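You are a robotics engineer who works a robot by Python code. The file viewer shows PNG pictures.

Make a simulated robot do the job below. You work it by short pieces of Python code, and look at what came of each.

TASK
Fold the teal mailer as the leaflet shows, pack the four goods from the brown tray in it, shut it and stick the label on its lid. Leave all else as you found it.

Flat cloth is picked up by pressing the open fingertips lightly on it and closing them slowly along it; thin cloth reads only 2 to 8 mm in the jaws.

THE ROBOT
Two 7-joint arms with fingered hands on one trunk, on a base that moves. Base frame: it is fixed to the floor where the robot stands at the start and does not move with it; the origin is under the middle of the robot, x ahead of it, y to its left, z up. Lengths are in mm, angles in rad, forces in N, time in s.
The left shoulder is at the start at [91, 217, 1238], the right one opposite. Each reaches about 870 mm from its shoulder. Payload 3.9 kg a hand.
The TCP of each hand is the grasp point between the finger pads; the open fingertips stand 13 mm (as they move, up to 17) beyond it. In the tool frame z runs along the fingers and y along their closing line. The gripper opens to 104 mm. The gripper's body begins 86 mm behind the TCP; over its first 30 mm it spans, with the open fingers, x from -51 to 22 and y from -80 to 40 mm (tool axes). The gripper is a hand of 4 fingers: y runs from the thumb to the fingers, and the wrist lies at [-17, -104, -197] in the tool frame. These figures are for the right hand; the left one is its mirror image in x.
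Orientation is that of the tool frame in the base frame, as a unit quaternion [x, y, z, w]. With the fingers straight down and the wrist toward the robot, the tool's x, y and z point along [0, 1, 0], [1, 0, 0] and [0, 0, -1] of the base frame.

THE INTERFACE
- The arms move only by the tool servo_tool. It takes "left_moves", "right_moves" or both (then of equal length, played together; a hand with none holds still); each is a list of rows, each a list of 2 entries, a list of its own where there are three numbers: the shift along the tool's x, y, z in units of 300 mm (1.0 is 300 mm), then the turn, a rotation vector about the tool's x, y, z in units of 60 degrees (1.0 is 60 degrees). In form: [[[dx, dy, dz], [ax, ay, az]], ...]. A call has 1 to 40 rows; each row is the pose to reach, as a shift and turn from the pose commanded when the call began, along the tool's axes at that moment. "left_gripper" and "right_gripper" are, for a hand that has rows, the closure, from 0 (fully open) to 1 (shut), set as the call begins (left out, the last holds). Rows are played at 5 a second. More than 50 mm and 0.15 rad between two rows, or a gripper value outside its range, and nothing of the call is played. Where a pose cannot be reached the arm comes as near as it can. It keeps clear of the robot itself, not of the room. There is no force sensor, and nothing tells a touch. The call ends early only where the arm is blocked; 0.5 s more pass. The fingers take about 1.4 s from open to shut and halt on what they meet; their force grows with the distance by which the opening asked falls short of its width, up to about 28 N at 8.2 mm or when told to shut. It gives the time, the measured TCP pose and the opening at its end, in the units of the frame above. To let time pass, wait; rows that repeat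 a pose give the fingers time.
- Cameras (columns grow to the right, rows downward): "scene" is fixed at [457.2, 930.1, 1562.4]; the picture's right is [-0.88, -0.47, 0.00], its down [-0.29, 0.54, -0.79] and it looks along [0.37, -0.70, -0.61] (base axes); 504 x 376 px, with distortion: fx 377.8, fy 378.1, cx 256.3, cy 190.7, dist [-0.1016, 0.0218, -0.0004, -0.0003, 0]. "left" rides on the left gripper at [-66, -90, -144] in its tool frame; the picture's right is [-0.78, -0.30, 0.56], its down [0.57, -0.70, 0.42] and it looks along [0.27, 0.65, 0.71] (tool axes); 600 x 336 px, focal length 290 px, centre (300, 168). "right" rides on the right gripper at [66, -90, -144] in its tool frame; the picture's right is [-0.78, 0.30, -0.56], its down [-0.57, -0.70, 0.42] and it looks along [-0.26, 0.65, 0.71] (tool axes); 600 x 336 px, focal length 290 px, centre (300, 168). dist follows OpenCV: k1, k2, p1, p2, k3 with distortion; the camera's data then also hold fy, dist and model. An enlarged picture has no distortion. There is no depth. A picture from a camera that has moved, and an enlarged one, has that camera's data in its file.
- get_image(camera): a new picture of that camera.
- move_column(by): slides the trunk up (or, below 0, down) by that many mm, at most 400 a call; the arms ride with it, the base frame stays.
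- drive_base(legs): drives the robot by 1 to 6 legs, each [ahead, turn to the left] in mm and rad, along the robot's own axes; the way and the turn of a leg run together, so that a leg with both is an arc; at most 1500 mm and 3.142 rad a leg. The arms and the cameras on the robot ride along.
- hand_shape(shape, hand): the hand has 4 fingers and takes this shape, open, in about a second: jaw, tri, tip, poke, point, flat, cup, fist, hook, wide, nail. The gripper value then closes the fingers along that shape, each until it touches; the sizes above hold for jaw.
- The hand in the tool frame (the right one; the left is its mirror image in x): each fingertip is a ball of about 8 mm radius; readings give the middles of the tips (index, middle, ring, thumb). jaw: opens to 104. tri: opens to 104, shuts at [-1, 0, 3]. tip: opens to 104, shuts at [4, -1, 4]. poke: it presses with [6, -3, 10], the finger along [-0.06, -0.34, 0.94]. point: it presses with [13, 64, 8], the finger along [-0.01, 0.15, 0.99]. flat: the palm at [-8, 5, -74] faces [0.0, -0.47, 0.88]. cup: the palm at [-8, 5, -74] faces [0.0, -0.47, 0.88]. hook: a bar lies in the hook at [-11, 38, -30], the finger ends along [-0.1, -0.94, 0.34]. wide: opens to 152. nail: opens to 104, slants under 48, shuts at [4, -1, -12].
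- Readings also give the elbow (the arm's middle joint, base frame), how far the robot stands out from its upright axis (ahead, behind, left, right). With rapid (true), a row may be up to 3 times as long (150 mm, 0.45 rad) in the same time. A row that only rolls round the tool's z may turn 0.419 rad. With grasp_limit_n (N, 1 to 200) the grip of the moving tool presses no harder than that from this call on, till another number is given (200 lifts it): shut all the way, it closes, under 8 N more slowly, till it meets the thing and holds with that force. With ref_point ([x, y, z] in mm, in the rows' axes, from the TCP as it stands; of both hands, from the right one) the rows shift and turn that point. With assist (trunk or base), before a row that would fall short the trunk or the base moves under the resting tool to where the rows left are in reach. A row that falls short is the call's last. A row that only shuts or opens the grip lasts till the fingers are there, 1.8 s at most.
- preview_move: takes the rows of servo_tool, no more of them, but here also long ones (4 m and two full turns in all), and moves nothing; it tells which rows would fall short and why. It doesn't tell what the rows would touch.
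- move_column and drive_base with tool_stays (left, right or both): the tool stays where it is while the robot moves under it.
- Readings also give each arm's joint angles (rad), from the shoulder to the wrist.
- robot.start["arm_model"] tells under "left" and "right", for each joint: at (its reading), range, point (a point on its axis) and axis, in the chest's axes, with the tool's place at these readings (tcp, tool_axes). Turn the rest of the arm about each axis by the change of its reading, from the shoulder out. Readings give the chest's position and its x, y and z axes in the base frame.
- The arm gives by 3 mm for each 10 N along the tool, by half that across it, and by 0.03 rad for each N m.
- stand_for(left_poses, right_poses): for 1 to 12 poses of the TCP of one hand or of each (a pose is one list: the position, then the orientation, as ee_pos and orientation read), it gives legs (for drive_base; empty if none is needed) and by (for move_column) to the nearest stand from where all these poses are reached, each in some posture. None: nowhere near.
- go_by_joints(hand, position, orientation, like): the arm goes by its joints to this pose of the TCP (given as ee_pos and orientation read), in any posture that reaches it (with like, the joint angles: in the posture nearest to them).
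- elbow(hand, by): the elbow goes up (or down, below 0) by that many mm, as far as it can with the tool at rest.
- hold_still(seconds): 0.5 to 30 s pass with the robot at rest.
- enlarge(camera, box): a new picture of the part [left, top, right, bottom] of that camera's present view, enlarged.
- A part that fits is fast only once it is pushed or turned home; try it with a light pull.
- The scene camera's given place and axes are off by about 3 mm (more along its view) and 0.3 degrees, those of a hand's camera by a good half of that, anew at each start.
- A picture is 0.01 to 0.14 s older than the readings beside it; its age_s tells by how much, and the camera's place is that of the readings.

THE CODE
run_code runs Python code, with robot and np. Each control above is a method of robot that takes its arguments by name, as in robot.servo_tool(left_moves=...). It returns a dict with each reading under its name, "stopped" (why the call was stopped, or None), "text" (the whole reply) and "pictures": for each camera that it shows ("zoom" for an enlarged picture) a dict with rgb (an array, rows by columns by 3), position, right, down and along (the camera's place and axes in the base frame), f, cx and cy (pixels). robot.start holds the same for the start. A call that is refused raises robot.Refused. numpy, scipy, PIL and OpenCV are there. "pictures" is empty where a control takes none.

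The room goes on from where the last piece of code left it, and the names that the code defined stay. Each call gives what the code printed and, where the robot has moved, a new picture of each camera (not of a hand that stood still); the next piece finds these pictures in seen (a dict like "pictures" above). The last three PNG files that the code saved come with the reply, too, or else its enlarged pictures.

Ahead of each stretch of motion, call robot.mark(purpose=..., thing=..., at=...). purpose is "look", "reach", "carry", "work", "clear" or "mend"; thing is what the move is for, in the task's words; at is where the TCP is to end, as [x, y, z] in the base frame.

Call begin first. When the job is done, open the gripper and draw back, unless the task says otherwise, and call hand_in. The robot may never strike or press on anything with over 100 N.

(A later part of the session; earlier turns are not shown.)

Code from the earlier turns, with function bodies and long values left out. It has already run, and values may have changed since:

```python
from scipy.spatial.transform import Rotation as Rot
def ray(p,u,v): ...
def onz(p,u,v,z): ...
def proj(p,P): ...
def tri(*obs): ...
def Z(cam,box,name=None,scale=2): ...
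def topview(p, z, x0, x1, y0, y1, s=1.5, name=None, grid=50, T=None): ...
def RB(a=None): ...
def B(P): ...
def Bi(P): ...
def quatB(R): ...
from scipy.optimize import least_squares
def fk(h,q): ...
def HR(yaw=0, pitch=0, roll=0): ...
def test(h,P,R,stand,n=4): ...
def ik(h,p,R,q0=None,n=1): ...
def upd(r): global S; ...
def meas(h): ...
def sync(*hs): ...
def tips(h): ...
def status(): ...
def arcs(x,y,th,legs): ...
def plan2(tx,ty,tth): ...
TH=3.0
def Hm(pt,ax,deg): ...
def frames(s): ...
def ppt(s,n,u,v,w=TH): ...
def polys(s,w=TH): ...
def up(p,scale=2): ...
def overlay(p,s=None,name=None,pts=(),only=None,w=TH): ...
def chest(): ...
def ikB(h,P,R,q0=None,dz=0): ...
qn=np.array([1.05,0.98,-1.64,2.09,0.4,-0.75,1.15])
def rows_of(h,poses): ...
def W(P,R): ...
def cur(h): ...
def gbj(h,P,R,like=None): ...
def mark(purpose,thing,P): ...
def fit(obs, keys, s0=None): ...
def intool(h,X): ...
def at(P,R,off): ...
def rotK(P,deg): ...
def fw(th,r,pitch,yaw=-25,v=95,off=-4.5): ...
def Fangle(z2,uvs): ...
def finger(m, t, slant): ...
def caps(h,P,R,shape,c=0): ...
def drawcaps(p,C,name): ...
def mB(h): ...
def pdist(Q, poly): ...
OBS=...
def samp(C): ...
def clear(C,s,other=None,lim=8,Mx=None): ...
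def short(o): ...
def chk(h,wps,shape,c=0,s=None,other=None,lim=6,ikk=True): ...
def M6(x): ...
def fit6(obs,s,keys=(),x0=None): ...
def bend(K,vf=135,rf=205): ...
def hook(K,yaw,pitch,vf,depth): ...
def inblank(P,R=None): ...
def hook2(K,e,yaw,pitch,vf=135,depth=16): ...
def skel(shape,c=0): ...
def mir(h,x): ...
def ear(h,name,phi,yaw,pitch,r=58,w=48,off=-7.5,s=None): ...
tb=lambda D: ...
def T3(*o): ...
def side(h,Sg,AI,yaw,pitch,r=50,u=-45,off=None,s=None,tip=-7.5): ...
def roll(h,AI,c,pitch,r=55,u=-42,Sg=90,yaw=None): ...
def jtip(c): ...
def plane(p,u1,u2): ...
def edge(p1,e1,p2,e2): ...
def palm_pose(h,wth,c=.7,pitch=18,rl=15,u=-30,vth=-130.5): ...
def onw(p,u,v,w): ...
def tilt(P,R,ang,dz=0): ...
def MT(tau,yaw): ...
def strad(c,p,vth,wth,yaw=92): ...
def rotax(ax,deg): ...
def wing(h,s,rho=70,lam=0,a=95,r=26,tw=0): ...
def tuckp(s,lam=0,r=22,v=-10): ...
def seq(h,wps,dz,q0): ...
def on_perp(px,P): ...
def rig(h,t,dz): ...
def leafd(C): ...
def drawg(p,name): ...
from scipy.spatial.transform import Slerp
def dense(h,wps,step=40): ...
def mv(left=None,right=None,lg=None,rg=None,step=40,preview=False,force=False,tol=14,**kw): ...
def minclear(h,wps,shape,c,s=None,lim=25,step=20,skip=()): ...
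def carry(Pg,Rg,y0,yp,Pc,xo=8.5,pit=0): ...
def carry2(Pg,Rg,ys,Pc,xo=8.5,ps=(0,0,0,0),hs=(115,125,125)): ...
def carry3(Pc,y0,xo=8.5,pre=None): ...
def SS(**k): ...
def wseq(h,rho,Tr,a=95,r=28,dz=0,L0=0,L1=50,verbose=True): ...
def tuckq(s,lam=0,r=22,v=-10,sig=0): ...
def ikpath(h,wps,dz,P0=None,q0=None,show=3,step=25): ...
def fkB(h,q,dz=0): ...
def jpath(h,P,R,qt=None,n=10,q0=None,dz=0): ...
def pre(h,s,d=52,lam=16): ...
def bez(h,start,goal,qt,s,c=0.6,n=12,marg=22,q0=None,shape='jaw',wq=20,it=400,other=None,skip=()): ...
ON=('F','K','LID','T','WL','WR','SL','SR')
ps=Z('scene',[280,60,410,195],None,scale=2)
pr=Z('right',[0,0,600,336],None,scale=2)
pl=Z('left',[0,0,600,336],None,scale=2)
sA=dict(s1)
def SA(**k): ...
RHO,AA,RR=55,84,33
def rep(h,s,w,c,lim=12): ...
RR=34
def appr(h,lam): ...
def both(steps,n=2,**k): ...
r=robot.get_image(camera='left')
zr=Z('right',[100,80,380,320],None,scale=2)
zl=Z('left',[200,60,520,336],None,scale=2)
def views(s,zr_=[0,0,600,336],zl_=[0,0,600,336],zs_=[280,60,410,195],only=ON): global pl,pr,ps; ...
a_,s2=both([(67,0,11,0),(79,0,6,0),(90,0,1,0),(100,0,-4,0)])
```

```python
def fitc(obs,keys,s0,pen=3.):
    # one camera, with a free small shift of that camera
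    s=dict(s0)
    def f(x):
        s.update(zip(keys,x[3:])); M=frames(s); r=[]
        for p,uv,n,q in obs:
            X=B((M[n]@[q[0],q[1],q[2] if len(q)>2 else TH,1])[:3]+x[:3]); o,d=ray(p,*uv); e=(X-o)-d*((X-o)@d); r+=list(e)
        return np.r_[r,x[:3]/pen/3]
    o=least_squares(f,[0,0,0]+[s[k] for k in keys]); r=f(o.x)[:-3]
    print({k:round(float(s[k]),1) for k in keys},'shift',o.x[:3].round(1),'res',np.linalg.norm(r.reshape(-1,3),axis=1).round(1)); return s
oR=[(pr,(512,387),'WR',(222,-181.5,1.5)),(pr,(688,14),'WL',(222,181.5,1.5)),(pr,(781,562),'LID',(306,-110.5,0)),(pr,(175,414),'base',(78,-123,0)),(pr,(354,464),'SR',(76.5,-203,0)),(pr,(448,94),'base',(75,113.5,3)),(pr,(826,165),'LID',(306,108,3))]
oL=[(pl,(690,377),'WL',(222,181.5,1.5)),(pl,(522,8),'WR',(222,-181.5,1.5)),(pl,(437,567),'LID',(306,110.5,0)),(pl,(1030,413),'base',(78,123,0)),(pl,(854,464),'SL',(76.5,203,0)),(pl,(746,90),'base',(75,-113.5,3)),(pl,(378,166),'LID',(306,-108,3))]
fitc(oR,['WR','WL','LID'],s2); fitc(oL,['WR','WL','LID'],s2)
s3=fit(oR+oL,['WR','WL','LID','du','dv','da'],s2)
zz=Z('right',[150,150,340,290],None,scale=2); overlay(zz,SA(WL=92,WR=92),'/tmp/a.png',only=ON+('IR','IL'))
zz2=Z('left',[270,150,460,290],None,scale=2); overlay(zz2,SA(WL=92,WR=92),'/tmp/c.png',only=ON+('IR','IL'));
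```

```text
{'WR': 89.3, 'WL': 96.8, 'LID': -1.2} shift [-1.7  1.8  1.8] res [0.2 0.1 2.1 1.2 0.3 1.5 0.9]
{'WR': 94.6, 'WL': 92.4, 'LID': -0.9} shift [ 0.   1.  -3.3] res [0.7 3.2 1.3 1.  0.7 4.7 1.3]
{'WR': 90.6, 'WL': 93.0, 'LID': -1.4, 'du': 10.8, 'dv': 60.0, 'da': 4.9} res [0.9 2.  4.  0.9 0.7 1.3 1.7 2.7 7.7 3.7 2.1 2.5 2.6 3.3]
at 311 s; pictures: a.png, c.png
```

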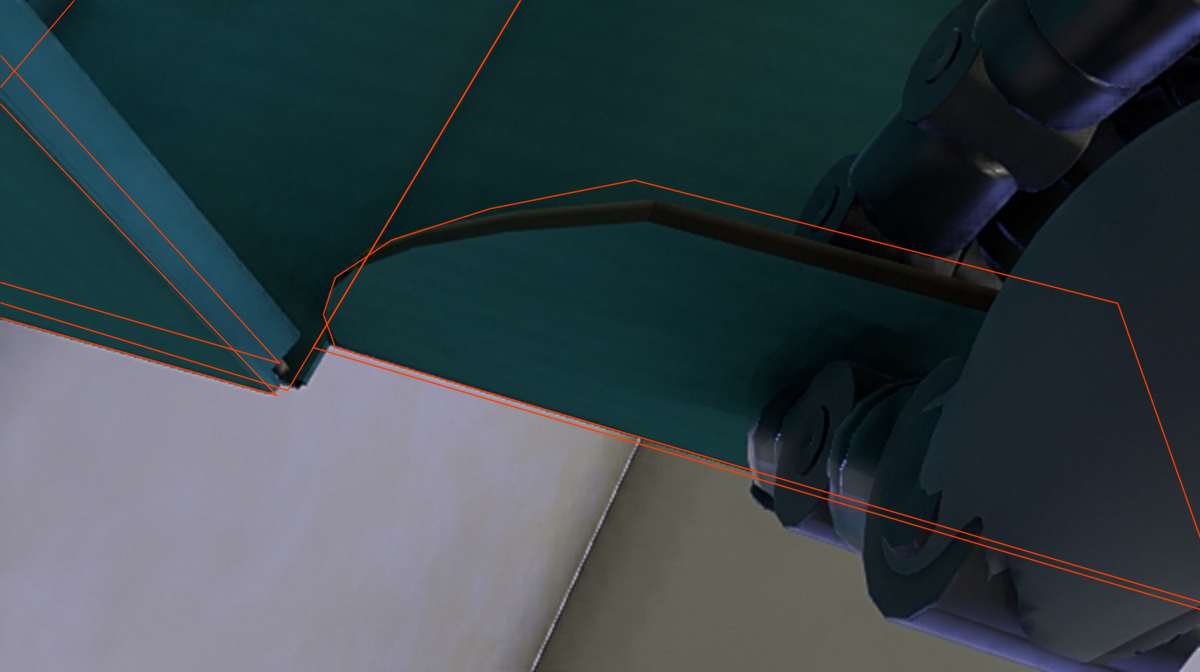

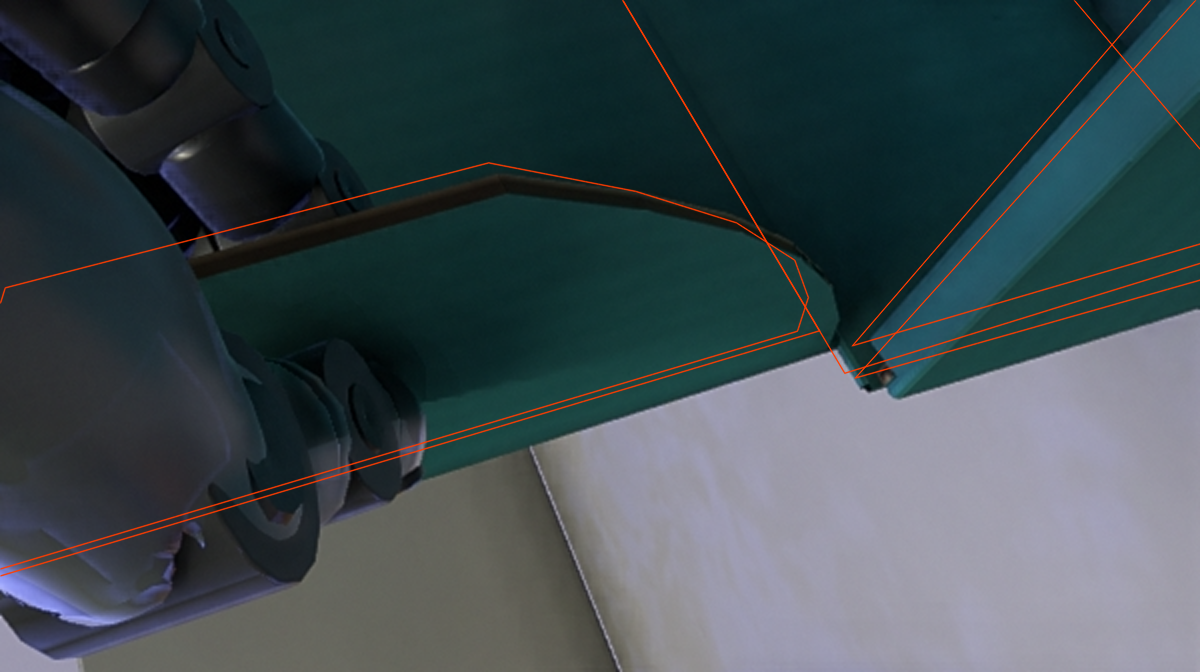

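```python
sA.update(du=11,dv=59,da=4.9)
a_,s2=both([(109,3,-6,0),(109,9,-6,0),(109,16,-6,0)])
mark('work','teal mailer: lid',a_['left'][-1][0])
mv(**a_); status(); s2.update(WL=99,WR=99); views(s2)
```

```text
t 313.1 stopped None base [261.1, -110.6, -0.226] chest [-447.13   58.17  477.9 ]
left wide w 0.6 tcp [ 22.75 161.97 156.  ] meas-cmd [-2.12  1.98  1.62] [ 0.53 -0.27  0.09] q [-0.33  0.6  -0.69  2.11 -0.99 -0.39 -0.04] elb [-450.  427.  240.]
   tips [[22.9, 160.1, 148.7], [29.1, 161.9, 165.4], [31.8, 161.6, 184.7], [20.6, 172.6, 155.1]]
right jaw w 1.5 tcp [ 42.59 -36.48 158.1 ] meas-cmd [0.74 1.67 3.72] [0.09 0.13 0.27] q [ 0.33  1.12 -1.2   2.06 -1.12 -0.56  0.72] elb [-295. -410.  341.]
   tips [[43.8, -32.9, 150.2], [48.5, -33.9, 168.0], [52.4, -33.1, 187.2], [41.4, -45.8, 156.7]]
at 313 s; pictures: scene, right, left, b.png, a.png, c.png
```

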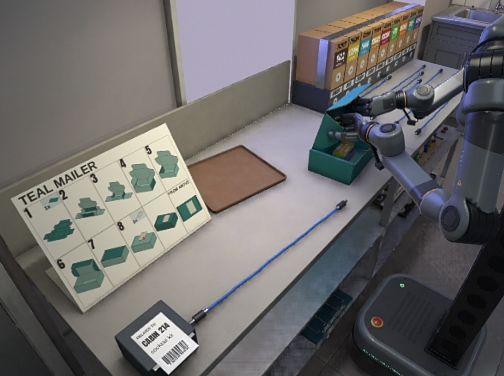

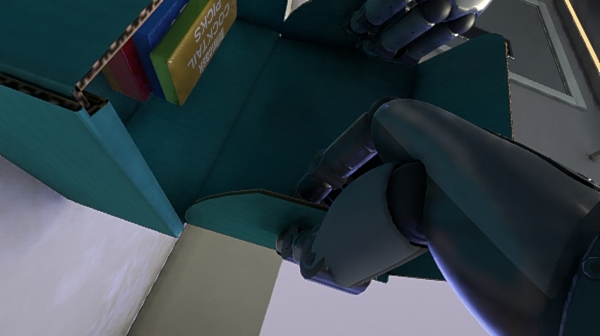

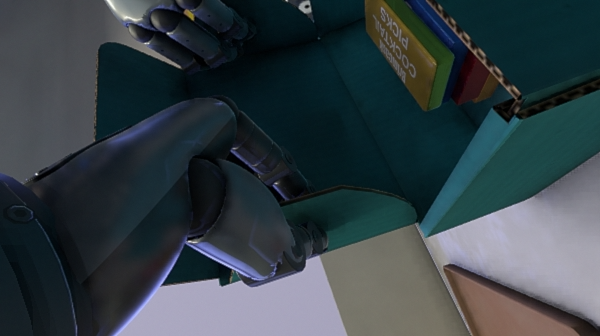

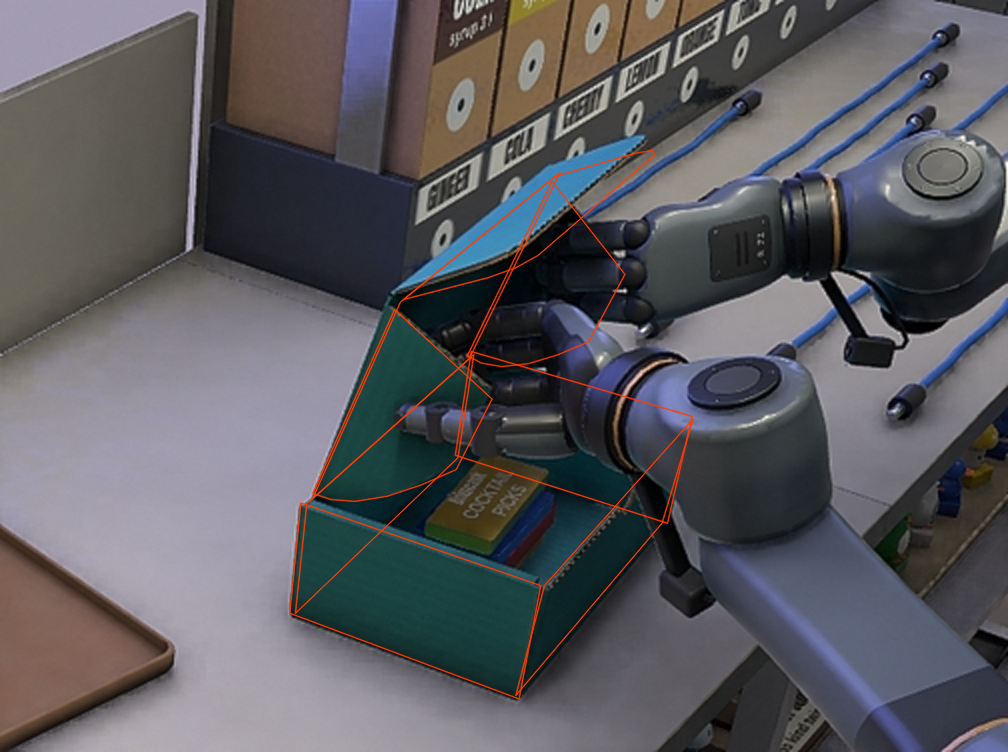

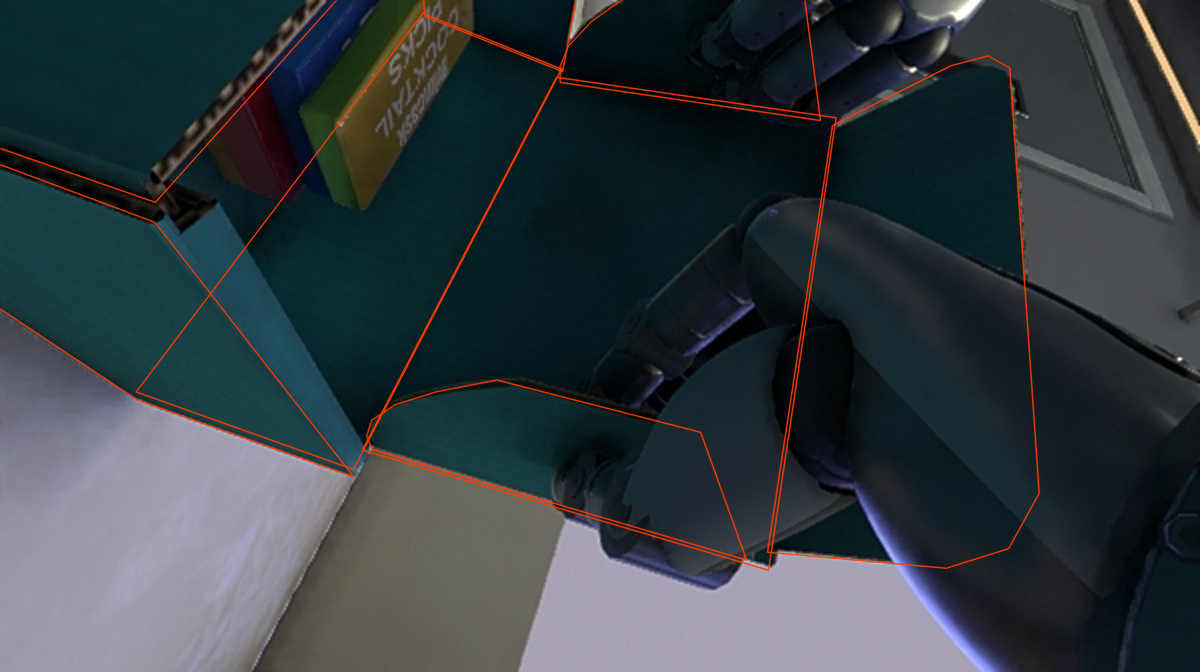

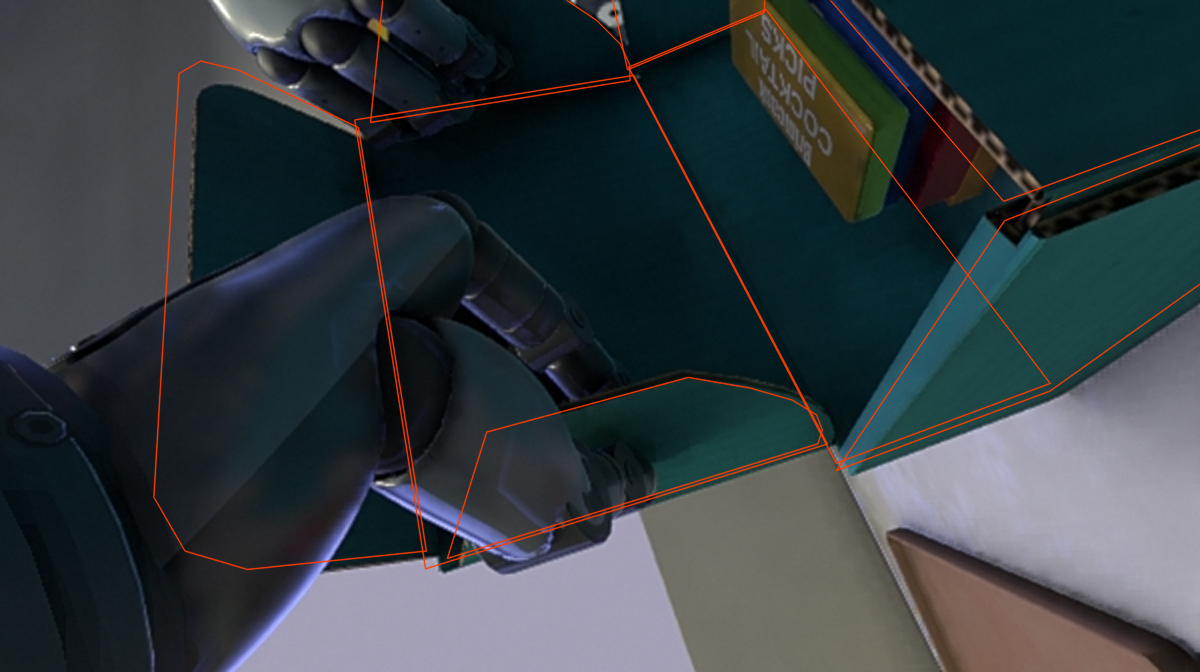

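```python
a_,s2=both([(109,22,-7,0),(109,28,-8,2),(109,34,-9,4)])
mv(**a_); status(); s2.update(WL=99,WR=99); views(s2)
```

```text
t 314.7 stopped None base [261.1, -110.6, -0.226] chest [-448.17   57.33  475.4 ]
left wide w 0.7 tcp [  4.11 160.22 137.2 ] meas-cmd [-1.27  1.91  3.04] [ 0.52 -0.33  0.29] q [-0.31  0.72 -0.67  1.95 -1.98 -0.42  0.93] elb [-436.  454.  254.]
   tips [[6.8, 157.1, 130.5], [8.0, 159.5, 147.8], [5.8, 160.0, 167.8], [2.7, 171.0, 136.3]]
right jaw w 1.6 tcp [ 22.9  -37.64 137.7 ] meas-cmd [0.54 2.19 3.54] [-0.13 -0.43 -0.01] q [ 0.29  1.07 -1.24  1.9  -1.68 -0.7   1.06] elb [-304. -403.  327.]
   tips [[25.9, -34.0, 130.3], [26.0, -34.9, 148.8], [24.8, -34.9, 168.7], [22.5, -47.0, 136.2]]
at 315 s; pictures: scene, right, left, b.png, a.png, c.png
```

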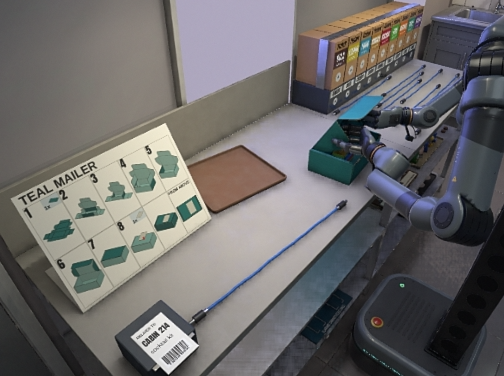

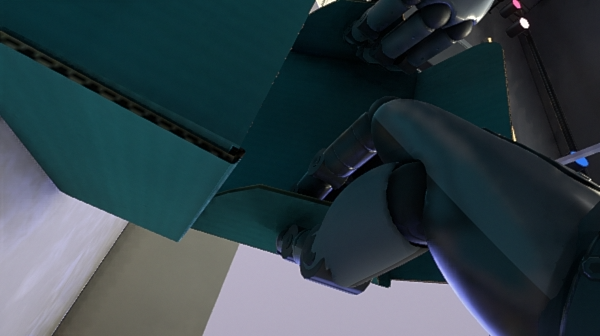

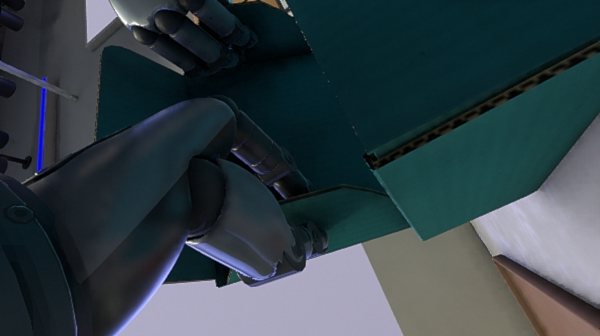

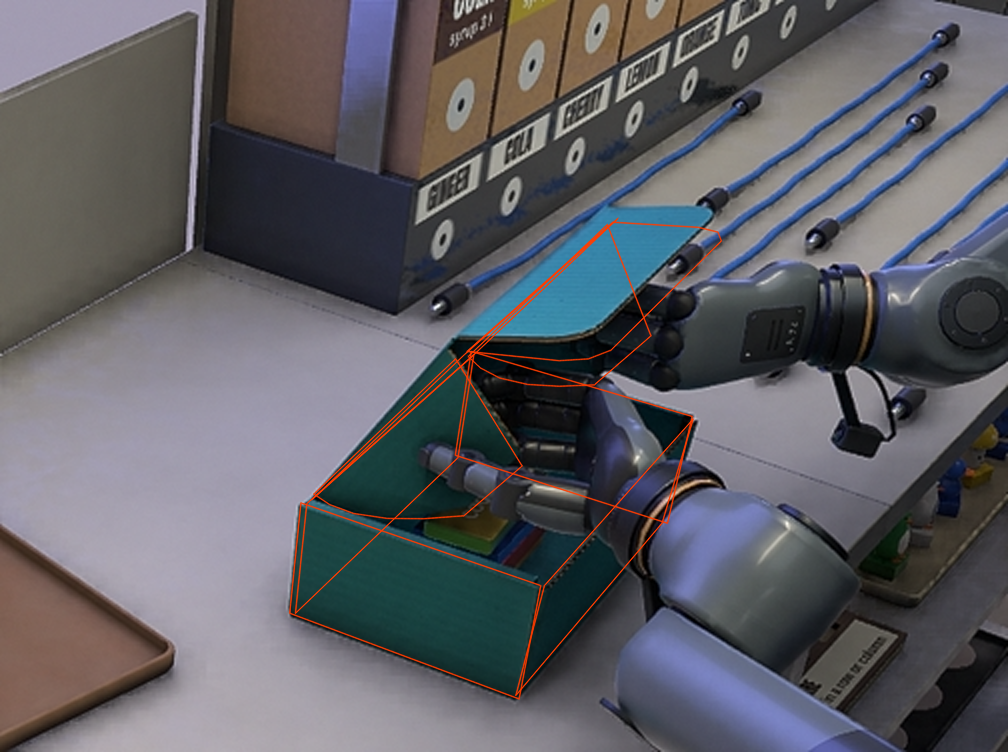

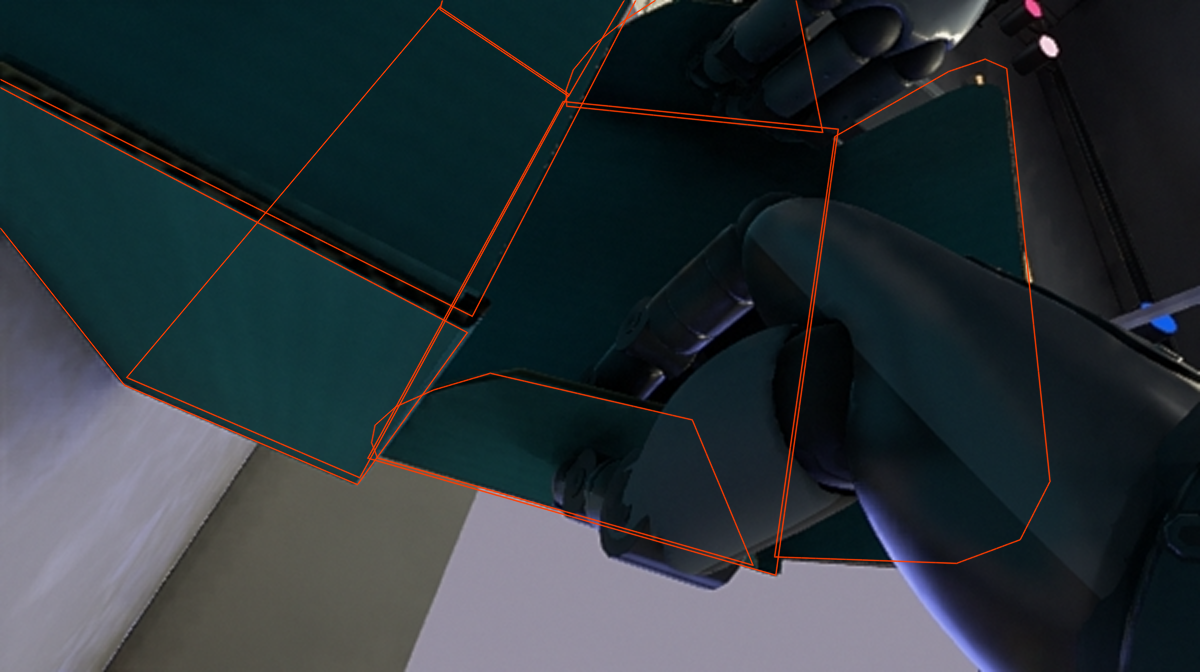

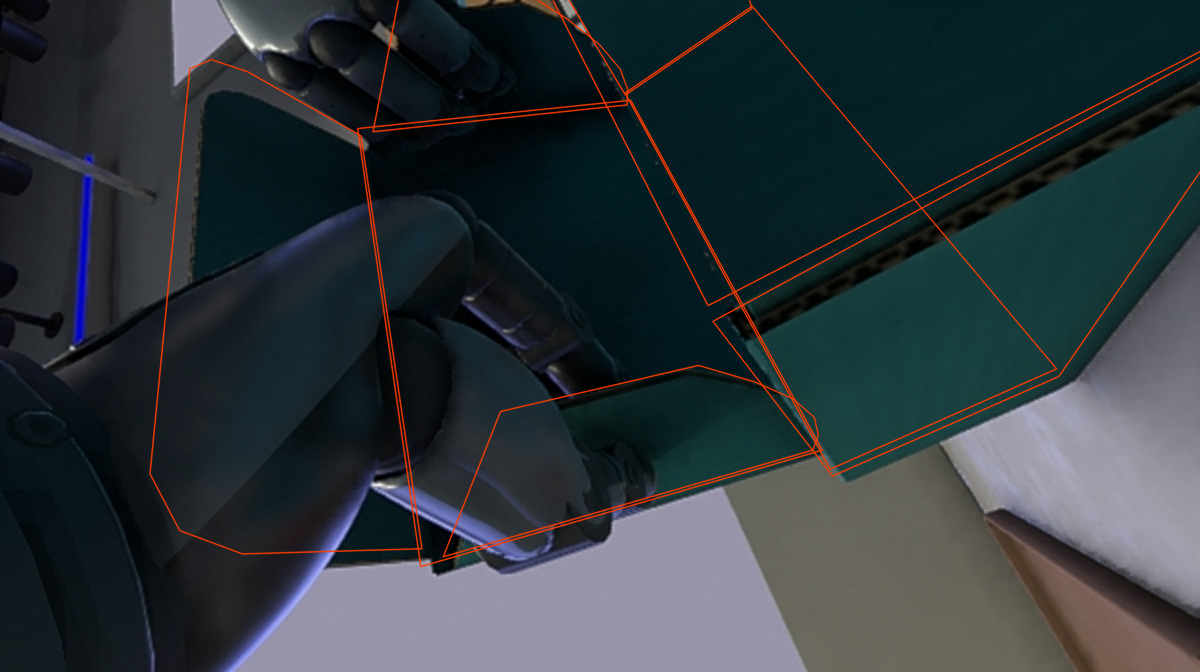

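```python
sA['T']=41
for L,tw in((46,10),(50,13),(53,16),(56,19)):
    a_,s2=both([(109,L,-9,tw)]); s2['LID']-=3; s2.update(WL=99,WR=99)
    for h in('left','right'):
        P,R,_=a_[h][0]; print(L,h,P.round(),rep(h,s2,(P+[0,0,3],R),.95,22))
    mv(**a_,preview=True)
```

```text
46 left [ -4. 158. 118.] f22|LID:3.7 f21|LID:10.5 f12|LID:13.5 f00|F:14.5 palm|F:16.2 t0|SL:18.2 t0|AL:18.3 t0|F:19.4 t0|IL:19.6 f11|LID:20.3 t1|SL:21.5 t1|AL:21.5 t0|FL:21.8
46 right [ 13. -41. 118.] f22|LID:3.7 f21|LID:10.5 f12|LID:13.5 f00|F:14.5 palm|F:16.2 cam|table:17.4 t0|SR:18.2 t0|AR:18.3 t0|F:19.4 t0|IR:19.6 f11|LID:20.3 t1|SR:21.5 t1|AR:21.5 t0|FR:21.8
2 rows every row is in reach
50 left [ -6. 157. 112.] f22|LID:2.5 f00|F:7.4 f21|LID:8.8 palm|F:10.2 t0|SL:11.4 t0|AL:11.4 t0|F:12.5 f12|LID:13.1 t0|IL:13.1 t1|SL:14.7 t1|AL:14.7 t0|FL:14.9 cam|table:15.8 t1|IL:16.4 t1|F:18.2 t1|FL:18.6 t2|AL:19.0 t2|SL:19.1 f11|LID:19.4 t2|IL:19.5 f20|LID:21.5
50 right [ 11. -41. 112.] f22|LID:2.5 f00|F:7.4 cam|table:8.5 f21|LID:8.8 palm|F:10.2 t0|SR:11.4 t0|AR:11.4 t0|F:12.5 f12|LID:13.1 t0|IR:13.1 t1|SR:14.7 t1|AR:14.7 t0|FR:14.9 t1|IR:16.4 t1|F:18.2 t1|FR:18.6 t2|AR:19.0 t2|SR:19.1 f11|LID:19.4 t2|IR:19.5 f20|LID:21.5
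2 rows every row is in reach
53 left [ -7. 157. 107.] f22|LID:1.3 f00|F:3.2 t0|SL:7.0 palm|F:7.1 f21|LID:7.1 t0|AL:7.2 t0|F:8.3 t0|IL:9.2 t1|SL:10.3 t1|AL:10.3 t0|FL:10.7 cam|table:12.2 t1|IL:12.3 f12|LID:12.8 t1|F:13.8 t1|FL:14.3 t2|SL:14.6 t2|AL:14.6 t2|IL:15.1 f11|LID:18.6 t2|FL:18.9 f20|LID:19.0 palm|T:19.3
53 right [ 10. -41. 107.] f22|LID:1.3 f00|F:3.2 cam|table:4.0 t0|SR:7.0 palm|F:7.1 f21|LID:7.1 t0|AR:7.2 t0|F:8.3 t0|IR:9.2 t1|SR:10.3 t1|AR:10.3 t0|FR:10.7 t1|IR:12.3 f12|LID:12.8 t1|F:13.8 t1|FR:14.3 t2|SR:14.6 t2|AR:14.6 t2|IR:15.1 f11|LID:18.6 t2|FR:18.9 f20|LID:19.0 palm|T:19.3 stalk|table:20.9
2 rows every row is in reach
56 left [ -9. 157. 103.] f00|F:-0.7 f22|LID:0.2 t0|SL:2.5 t0|AL:2.9 t0|F:4.2 palm|F:4.4 f21|LID:5.5 t0|IL:5.5 t1|SL:5.9 t1|AL:5.9 t0|FL:6.5 t1|IL:8.1 cam|table:8.6 t1|F:9.4 t2|SL:10.0 t2|AL:10.0 t1|FL:10.1 t2|IL:10.6 f12|LID:12.5 t2|FL:14.3 palm|T:14.8 f20|LID:16.5 f11|LID:17.8 f20|T:20.5 f10|F:21.6
56 right [  8. -41. 103.] f00|F:-0.7 cam|table:-0.5 f22|LID:0.2 t0|SR:2.5 t0|AR:2.9 t0|F:4.2 palm|F:4.4 f21|LID:5.5 t0|IR:5.5 t1|SR:5.9 t1|AR:5.9 t0|FR:6.5 t1|IR:8.1 t1|F:9.4 t2|SR:10.0 t2|AR:10.0 t1|FR:10.1 t2|IR:10.6 f12|LID:12.5 t2|FR:14.3 palm|T:14.8 stalk|table:16.4 f20|LID:16.5 f11|LID:17.8 f20|T:20.5 f10|F:21.6
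2 rows every row is in reach
at 315 s; pictures: scene
```

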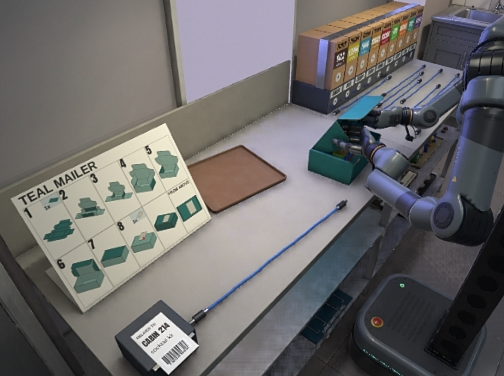

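```python
a_,s2=both([(109,39,-9,7),(109,44,-9,10.5),(109,49,-9,14)])
mark('work','teal mailer: lid',a_['left'][-1][0])
mv(**a_); status(); s2.update(WL=99,WR=99,LID=46); views(s2)
```

```text
t 316.4 stopped None base [261.1, -110.6, -0.226] chest [-447.79   57.92  476.2 ]
left wide w 1.0 tcp [ -7.92 159.07 116.1 ] meas-cmd [-2.47  1.69  2.75] [ 0.49 -0.51  0.  ] q [-0.25  0.75 -0.76  1.84 -2.12 -0.59  1.06] elb [-422.  462.  253.]
   tips [[-3.6, 156.6, 108.9], [-5.9, 159.0, 127.5], [-8.9, 158.6, 146.8], [-9.2, 169.8, 115.2]]
right jaw w 1.8 tcp [ 11.07 -39.25 118.1 ] meas-cmd [-0.46  1.5   4.75] [ 0.17 -0.7   0.4 ] q [ 0.28  1.02 -1.28  1.79 -1.84 -0.82  1.14] elb [-304. -395.  310.]
   tips [[14.7, -35.5, 111.1], [14.0, -37.6, 129.3], [9.1, -37.8, 148.7], [10.9, -48.6, 116.4]]
at 316 s; pictures: scene, right, left, b.png, a.png, c.png
```

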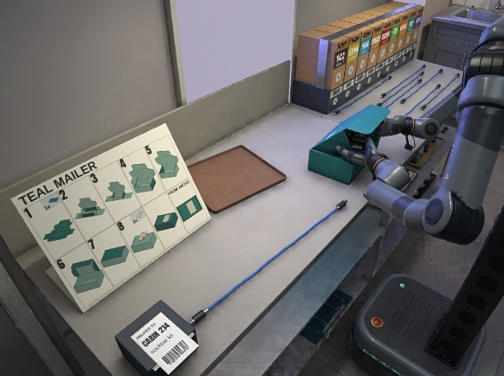

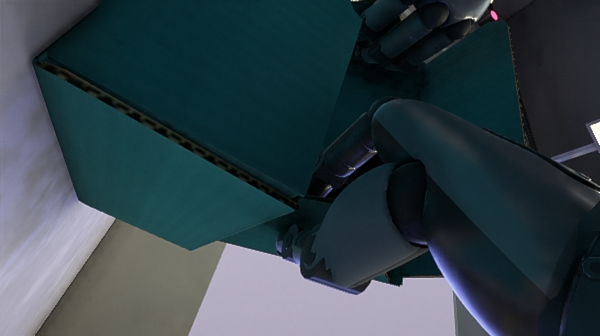

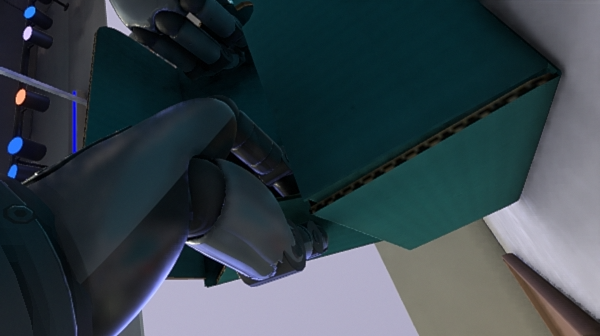

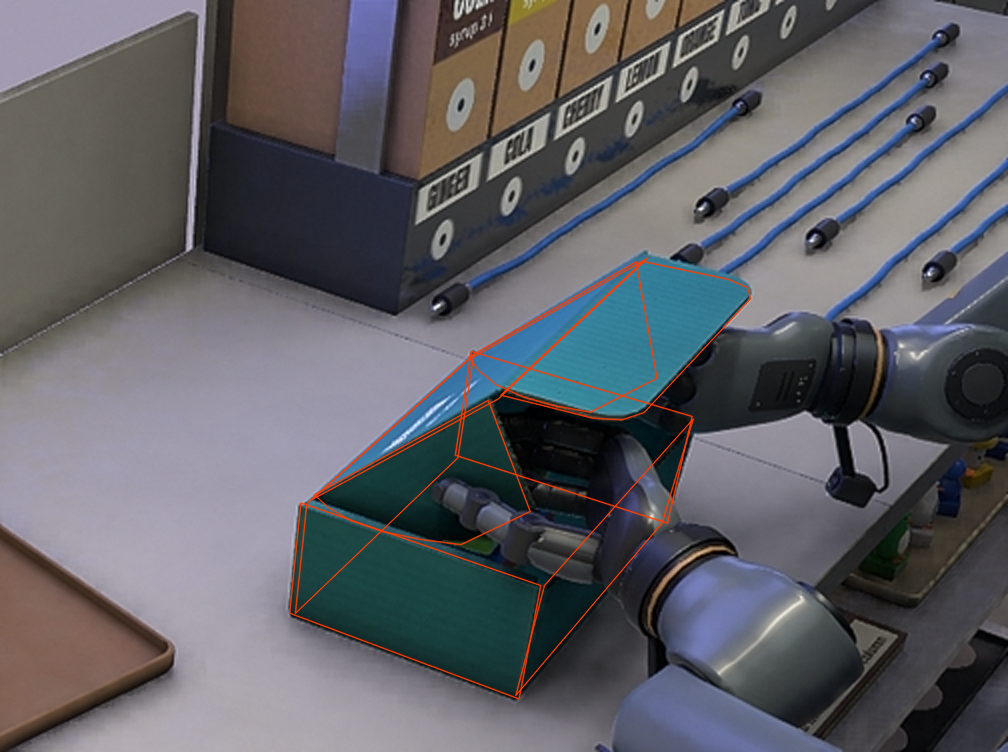

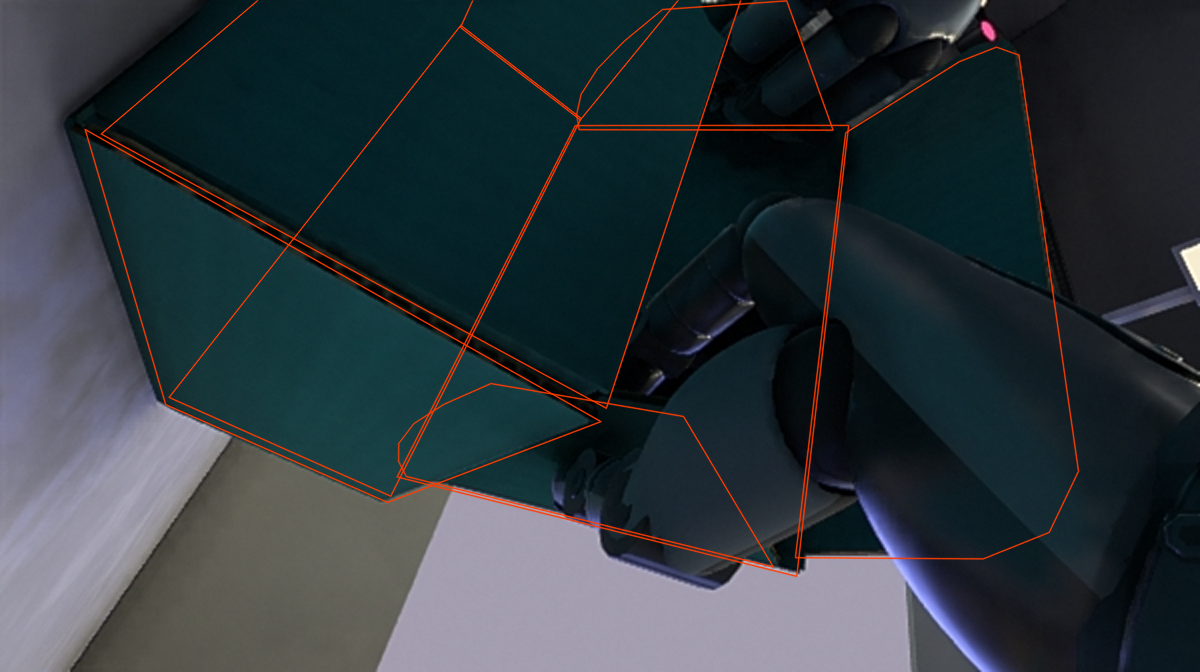

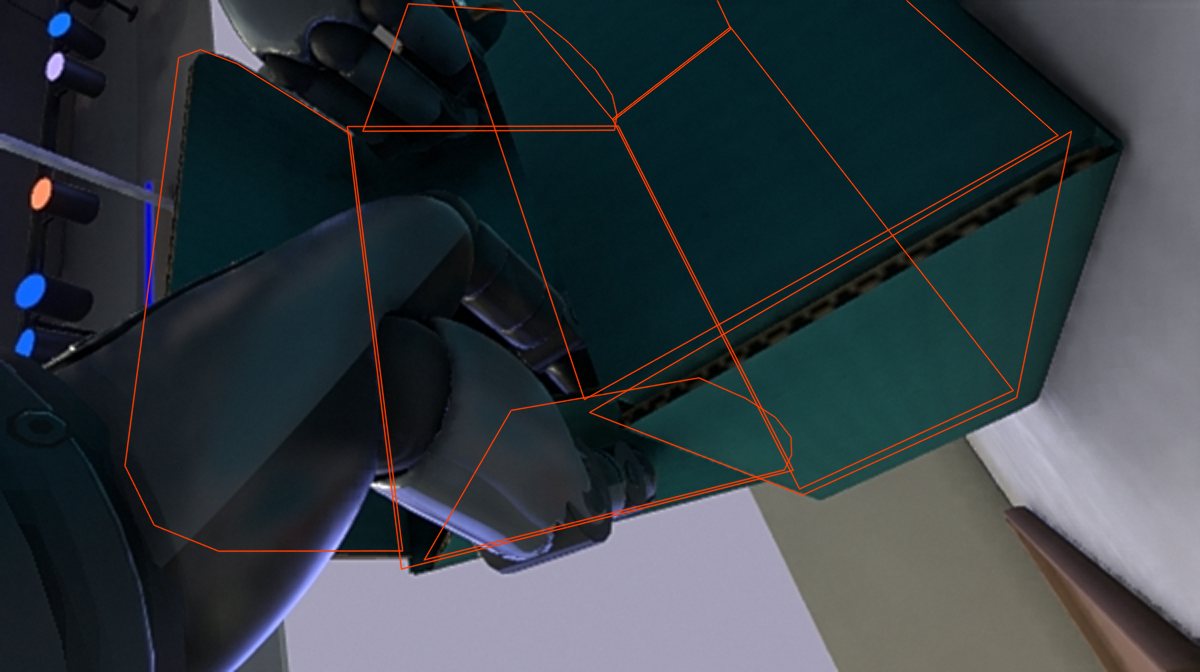

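```python
sA.update(K=90,LID=45.5,WL=90,WR=90,T=41)
def jt(c):
    o=np.array([[12,59,3.5],[-11,60,4.5],[-35,60,0.5],[0,-60,1.5]]);s_=np.array([[7,8,4.5],[-11,8,4.5],[-30,8,0],[0,-9,3.]]); return o+(s_-o)*c
def vblock(s,c=0.4,rt=48,vt=-15,psi=30,gf=0,gt=0,R0=None):
    M=frames(s); t=jt(c); X=ppt(s,'T',306+rt,vt,-8.5-gt); ML=M['LID']; Mb=M['base'][:3,:3]
    def pose(x):
        R=Rot.from_rotvec(x).as_matrix()@(HR(psi,10) if R0 is None else R0); return X-R@t[3],R
    def f(x):
        P,R=pose(x); q=(P+t[:3]@R.T-ML[:3,3])@ML[:3,:3]
        return [q[1,2]+8+gf,q[0,2]+8+gf,((R@(t[1]-t[3]))@Mb[:,1]-np.linalg.norm(t[1]-t[3])*np.sin(np.radians(psi)))]
    o=least_squares(f,[0,0,0]); P,R=pose(o.x); q=(P+t[:3]@R.T-ML[:3,3])@ML[:3,:3]
    return P,R,q
path=[(45.5,41),(48,55),(51,70),(54,85),(56,97),(57,108),(61,108),(65,108)]
for psi in(10,25,38):
  q=qn; print('psi',psi); R0v=HR(psi,-15)
  for L,T in path:
    s=SA(LID=L,T=T); P,R,qq=vblock(s,psi=psi,R0=R0v); R0v=R; e,q,el,wr=ikB('right',P,R,q)
    cl={k:v for k,v in clear(caps('right',P,R,'jaw',.4),s,None,12).items() if k[0] not in('f02','f12','f22','t2') or k[1] not in('LID','T') or v<-2}
    print(' ',L,T,P.round(),'a',(qq[:,0]-157.5).round(),'v',qq[:,1].round(),'ring',qq[2,2].round(),e,np.round(q,1).tolist(),wr,short(cl))
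print(OBS['trunk'])
```

```text
psi 10
  45.5 41 [-28.  52. 191.] a [128. 120. 115.] v [ 18.  -1. -23.] ring -12.0 0.0 [1.2, 1.1, -1.5, 2.3, 1.0, -1.0, 1.4] [-50. -25. 399.] 
  48 55 [-33.  52. 179.] a [127. 119. 113.] v [ 18.  -1. -23.] ring -12.0 0.0 [1.1, 1.1, -1.5, 2.4, 0.6, -1.0, 1.5] [-91. -40. 375.] 
  51 70 [-36.  51. 166.] a [124. 115. 109.] v [ 18.  -1. -22.] ring -11.0 0.0 [0.9, 1.1, -1.5, 2.4, 0.2, -0.9, 1.6] [-124.  -55.  341.] 
  54 85 [-35.  51. 152.] a [118. 108. 102.] v [ 17.  -1. -22.] ring -11.0 0.0 [0.7, 1.1, -1.5, 2.3, -0.2, -0.8, 1.7] [-143.  -67.  307.] 
  56 97 [-30.  51. 141.] a [110. 100.  93.] v [ 17.  -1. -22.] ring -11.0 0.0 [0.6, 1.1, -1.5, 2.3, -0.3, -0.8, 1.7] [-148.  -72.  286.] 
  57 108 [-23.  52. 134.] a [101.  91.  84.] v [ 17.  -1. -22.] ring -11.0 0.0 [0.6, 1.1, -1.5, 2.2, -0.4, -0.7, 1.7] [-143.  -71.  277.] t1|T:10.7
  61 108 [-27.  52. 126.] a [101.  91.  84.] v [ 17.  -1. -22.] ring -11.0 0.0 [0.5, 1.1, -1.4, 2.2, -0.5, -0.7, 1.8] [-156.  -72.  259.] t1|T:10.7
  65 108 [-29.  51. 118.] a [101.  91.  84.] v [ 17.  -1. -22.] ring -11.0 0.0 [0.5, 1.0, -1.4, 2.2, -0.7, -0.7, 1.8] [-168.  -73.  241.] t2|F:8.2 t1|T:10.7
psi 25
  45.5 41 [-33.  61. 194.] a [140. 127. 116.] v [35. 19. -0.] ring -12.0 0.0 [1.2, 1.1, -1.5, 2.3, 1.2, -0.7, 1.0] [-30. -59. 383.] 
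  48 55 [-38.  60. 183.] a [140. 126. 114.] v [34. 19.  0.] ring -12.0 0.0 [1.0, 1.2, -1.4, 2.4, 0.8, -0.6, 1.1] [-64. -81. 354.] 
  51 70 [-41.  59. 169.] a [139. 123. 110.] v [33. 19.  1.] ring -11.0 0.0 [0.7, 1.2, -1.3, 2.3, 0.4, -0.4, 1.2] [ -88. -103.  316.] 
  54 85 [-40.  58. 155.] a [134. 118. 103.] v [32. 19.  2.] ring -11.0 0.0 [0.4, 1.1, -1.2, 2.3, 0.2, -0.3, 1.1] [ -98. -119.  277.] t1|T:10.7
  56 97 [-36.  58. 145.] a [127. 110.  95.] v [31. 19.  2.] ring -11.0 0.0 [0.3, 1.1, -1.1, 2.2, 0.2, -0.2, 1.1] [ -98. -126.  255.] t1|T:8.4
  57 108 [-29.  59. 138.] a [117. 101.  86.] v [31. 19.  2.] ring -11.0 0.0 [0.3, 1.1, -1.1, 2.2, 0.2, -0.2, 1.1] [ -93. -125.  247.] t1|T:6.2
  61 108 [-33.  59. 129.] a [117. 101.  86.] v [31. 19.  2.] ring -11.0 0.0 [0.2, 1.0, -1.1, 2.1, 0.1, -0.1, 1.0] [-104. -126.  233.] t1|T:6.2
  65 108 [-36.  59. 121.] a [117. 101.  86.] v [31. 19.  2.] ring -11.0 0.0 [0.2, 1.0, -1.0, 2.1, 0.0, -0.1, 0.9] [-114. -127.  218.] t1|T:6.2 t2|F:8.2
psi 38
  45.5 41 [-38.  67. 199.] a [155. 138. 122.] v [47. 34. 19.] ring -12.0 0.0 [1.0, 1.1, -1.3, 2.2, 1.5, -0.7, 0.5] [ -7. -82. 362.] 
  48 55 [-44.  66. 187.] a [157. 139. 122.] v [45. 34. 20.] ring -12.0 0.0 [0.9, 1.2, -1.3, 2.3, 1.4, -0.4, 0.4] [ -32. -108.  328.] 
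  51 70 [-48.  64. 174.] a [157. 138. 120.] v [43. 34. 22.] ring -11.0 0.0 [0.7, 1.2, -1.1, 2.2, 1.7, -0.3, -0.1] [ -44. -132.  281.] t1|T:8.8
  54 85 [-48.  63. 160.] a [156. 135. 115.] v [40. 34. 24.] ring -11.0 0.0 [0.4, 1.0, -0.8, 2.1, 2.1, -0.6, -0.6] [ -37. -147.  235.] t1|T:4.1
  56 97 [-45.  63. 150.] a [150. 130. 109.] v [38. 34. 26.] ring -11.0 0.0 [0.3, 0.9, -0.7, 2.0, 2.2, -0.7, -0.8] [ -27. -152.  209.] t1|T:0.7 flange|LID:1.8 t0|T:1.8 t0|LID:2.6 flange|WR:4.8 flange|T:5.7 t1|LID:9.9
  57 108 [-38.  63. 143.] a [141. 120.  99.] v [38. 34. 26.] ring -11.0 0.0 [0.3, 0.9, -0.7, 1.9, 2.2, -0.7, -0.8] [ -22. -151.  202.] t0|LID:-6.5 t0|T:-6.5 t1|T:-1.6 flange|LID:-0.5 flange|WR:1.3 flange|T:3.6 t1|LID:4.7
  61 108 [-42.  63. 134.] a [141. 120.  99.] v [38. 34. 26.] ring -11.0 0.0 [0.3, 0.8, -0.7, 1.9, 2.2, -0.7, -0.9] [ -30. -152.  193.] t0|LID:-6.5 t0|T:-6.5 t1|T:-1.6 flange|LID:-0.5 flange|WR:1.3 flange|T:3.6 t1|LID:4.7
  65 108 [-45.  63. 125.] a [141. 120.  99.] v [38. 34. 26.] ring -11.0 0.0 [0.2, 0.8, -0.7, 1.9, 2.1, -0.7, -1.0] [ -37. -153.  183.] t0|LID:-6.5 t0|T:-6.5 t1|T:-1.6 flange|LID:-0.5 flange|WR:1.3 flange|T:3.6 t1|LID:4.7 t2|F:8.2
([(-560, -90), (-360, -90), (-360, 210), (-560, 210)], -800, 520)
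at 316 s; pictures: none, as the robot has not moved
```

```python
CV=0.43; PSI=11
a_,s2=both([(99,49,-2,14)])
Lrel,Rrel=a_['left'][0][:2],a_['right'][0][:2]
ub=frames(sA)['base'][:3,0]; vb=frames(sA)['base'][:3,1]
Rout=(Rrel[0]-ub*66+[0,0,7],Rrel[1])
Pv,Rv,_=vblock(sA,CV,psi=PSI,R0=HR(PSI,-15))
goal=(Pv+[0,0,28],Rv)
clL=caps('left',*mB('left'),'jaw',.95)
print(minclear('right',[Rrel,Rout],'jaw',0.7,sA,lim=15,step=8))
Rw=bez('right',Rout,goal,[1.2,1.1,-1.5,2.3,1.0,-1.0,1.4],sA,c=.7,n=10,it=500,marg=20)
print(minclear('right',[Rout]+Rw,'jaw',0.7,sA,lim=20,step=10))
vp=[]; R0v=Rv
for L,T in path:
    P,R,_=vblock(SA(LID=L,T=T),CV,psi=PSI,R0=R0v); R0v=R; vp.append((P,R))
mv(right=[Rrel,Rout]+Rw+[vp[0]],preview=True)
```

```text
{'F': (-2.8, 'f00', [4.0, -47.0, 106.0]), 'LID': (9.0, 'f22', [8.0, -44.0, 110.0]), 'FR': (13.0, 't0', [4.0, -47.0, 106.0]), 'SR': (8.8, 't0', [4.0, -47.0, 106.0]), 'AR': (9.5, 't0', [4.0, -47.0, 106.0]), 'IR': (14.0, 't0', [8.0, -44.0, 110.0]), 'WR': (6.2, 't2', [8.0, -44.0, 110.0]), 'table': (-3.7, 'cam', [4.0, -47.0, 106.0])}
right cost 627 ik 0.0 q1 [ 1.27  1.11 -1.45  2.38  1.04 -1.    1.35] [[62, -93, 209], [119, -111, 254], [132, -96, 269], [116, -63, 271], [83, -27, 269], [44, 2, 265], [9, 22, 258], [-17, 36, 249], [-30, 46, 236], [-30, 52, 220]]
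{'F': (8.9, 'f00', [2.0, -42.0, 113.0]), 'LID': (-10.5, 'f00', [18.0, -79.0, 175.0]), 'FR': (17.2, 't0', [2.0, -42.0, 113.0]), 'SR': (13.2, 't0', [2.0, -42.0, 113.0]), 'AR': (13.6, 't0', [2.0, -42.0, 113.0]), 'IR': (16.5, 't0', [2.0, -42.0, 113.0]), 'WR': (-7.6, 'f02', [3.0, -74.0, 164.0]), 'table': (12.1, 'cam', [2.0, -42.0, 113.0]), 'T': (-17.1, 'cam', [97.0, -104.0, 238.0])}
32 rows every row is in reach
at 316 s; pictures: scene
```

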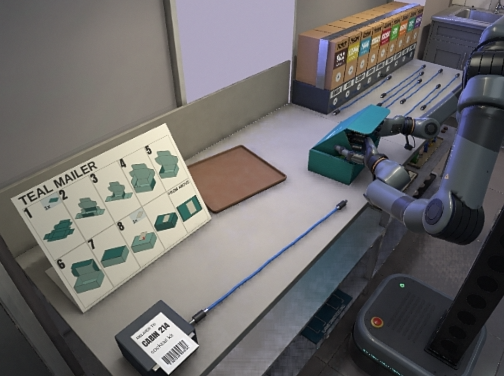

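```python
def both(steps,n=2,**k):
    L_,R_=[],[]
    for Wd,L,lam,tw in steps:
        s=SA(WL=Wd,WR=Wd,LID=L,K=90,**k)
        L_.append((*wing('left',s,RHO,lam,AA,RR,tw),n)); R_.append((*wing('right',s,RHO,lam,AA,RR,tw),n))
    return dict(left=L_,right=R_),s
a_,_=both([(109,49,-9,14)]); print(a_['left'][0][0],cur('left')[0])
a_,_=both([(99,49,-2,14)])
Lrel,Rrel=a_['left'][0][:2],a_['right'][0][:2]; print(Lrel[0],Rrel[0],cur('right')[0])
Rout=(Rrel[0]-ub*66+[0,0,9],Rrel[1])
sl=Slerp([0,1],Rot.from_matrix([Rrel[1],Rv])); RS=lambda t:sl(t).as_matrix()
Rw=[Rout,((-62,-95,150),RS(.15)),((-58,-108,200),RS(.4)),((-48,-75,245),RS(.65)),((-36,0,250),RS(.9)),goal]
print(minclear('right',[Rrel]+Rw,'jaw',0.7,sA,lim=20,step=8))
mv(right=[Rrel]+Rw+[vp[0]],preview=True)
ikpath('right',[Rrel]+Rw+[vp[0]],0);
```

```text
[ -5.45 157.39 113.35] [ -5.45 157.39 113.35]
[ -6.88 163.03 112.26] [ 11.09 -46.56 112.26] [ 11.54 -40.75 113.35]
{'F': (6.9, 'f00', [11.0, -47.0, 112.0]), 'LID': (4.6, 'f22', [11.0, -47.0, 112.0]), 'SR': (16.3, 't0', [11.0, -47.0, 112.0]), 'AR': (16.6, 't0', [11.0, -47.0, 112.0]), 'WR': (9.1, 't2', [11.0, -47.0, 112.0]), 'table': (14.5, 'cam', [11.0, -47.0, 112.0]), 'T': (-2.6, 'f21', [-60.0, -83.0, 142.0])}
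21 rows right hand would fall short: row 10, 11, 12, 13, 14, 15, 16, 17, 18, 19, 20, 21 (row 10: joint 4 at its end (1 is at the shoulder); short by 6.0 mm and 0.052 rad; another posture of the arm reaches the last pose; with assist the robot looks for a place from which the rows are in reach)
  maxerr 49.1 maxjump 1.65 0[0.3, 1.1, -1.3, 1.8, -1.9, -0.8, 1.2] 0[0.2, 1.1, -1.3, 1.9, -1.9, -0.9, 1.1] 0[0.1, 1.4, -1.3, 2.2, -1.6, -0.8, 1.1] 0[0.1, 1.5, -1.2, 2.5, -1.0, -0.8, 1.0] 45[0.1, 1.6, -1.0, 2.5, -0.7, -0.6, 1.2] 43[2.1, 1.3, -2.6, 2.5, 0.2, -0.6, 1.6] 1[2.4, 1.1, -2.6, 2.5, 0.7, -0.4, 1.8] 0[2.2, 0.9, -2.4, 2.3, 0.9, -0.3, 1.9] 0[2.1, 0.9, -2.4, 2.3, 0.7, -0.4, 2.0]
at 316 s; pictures: scene
```

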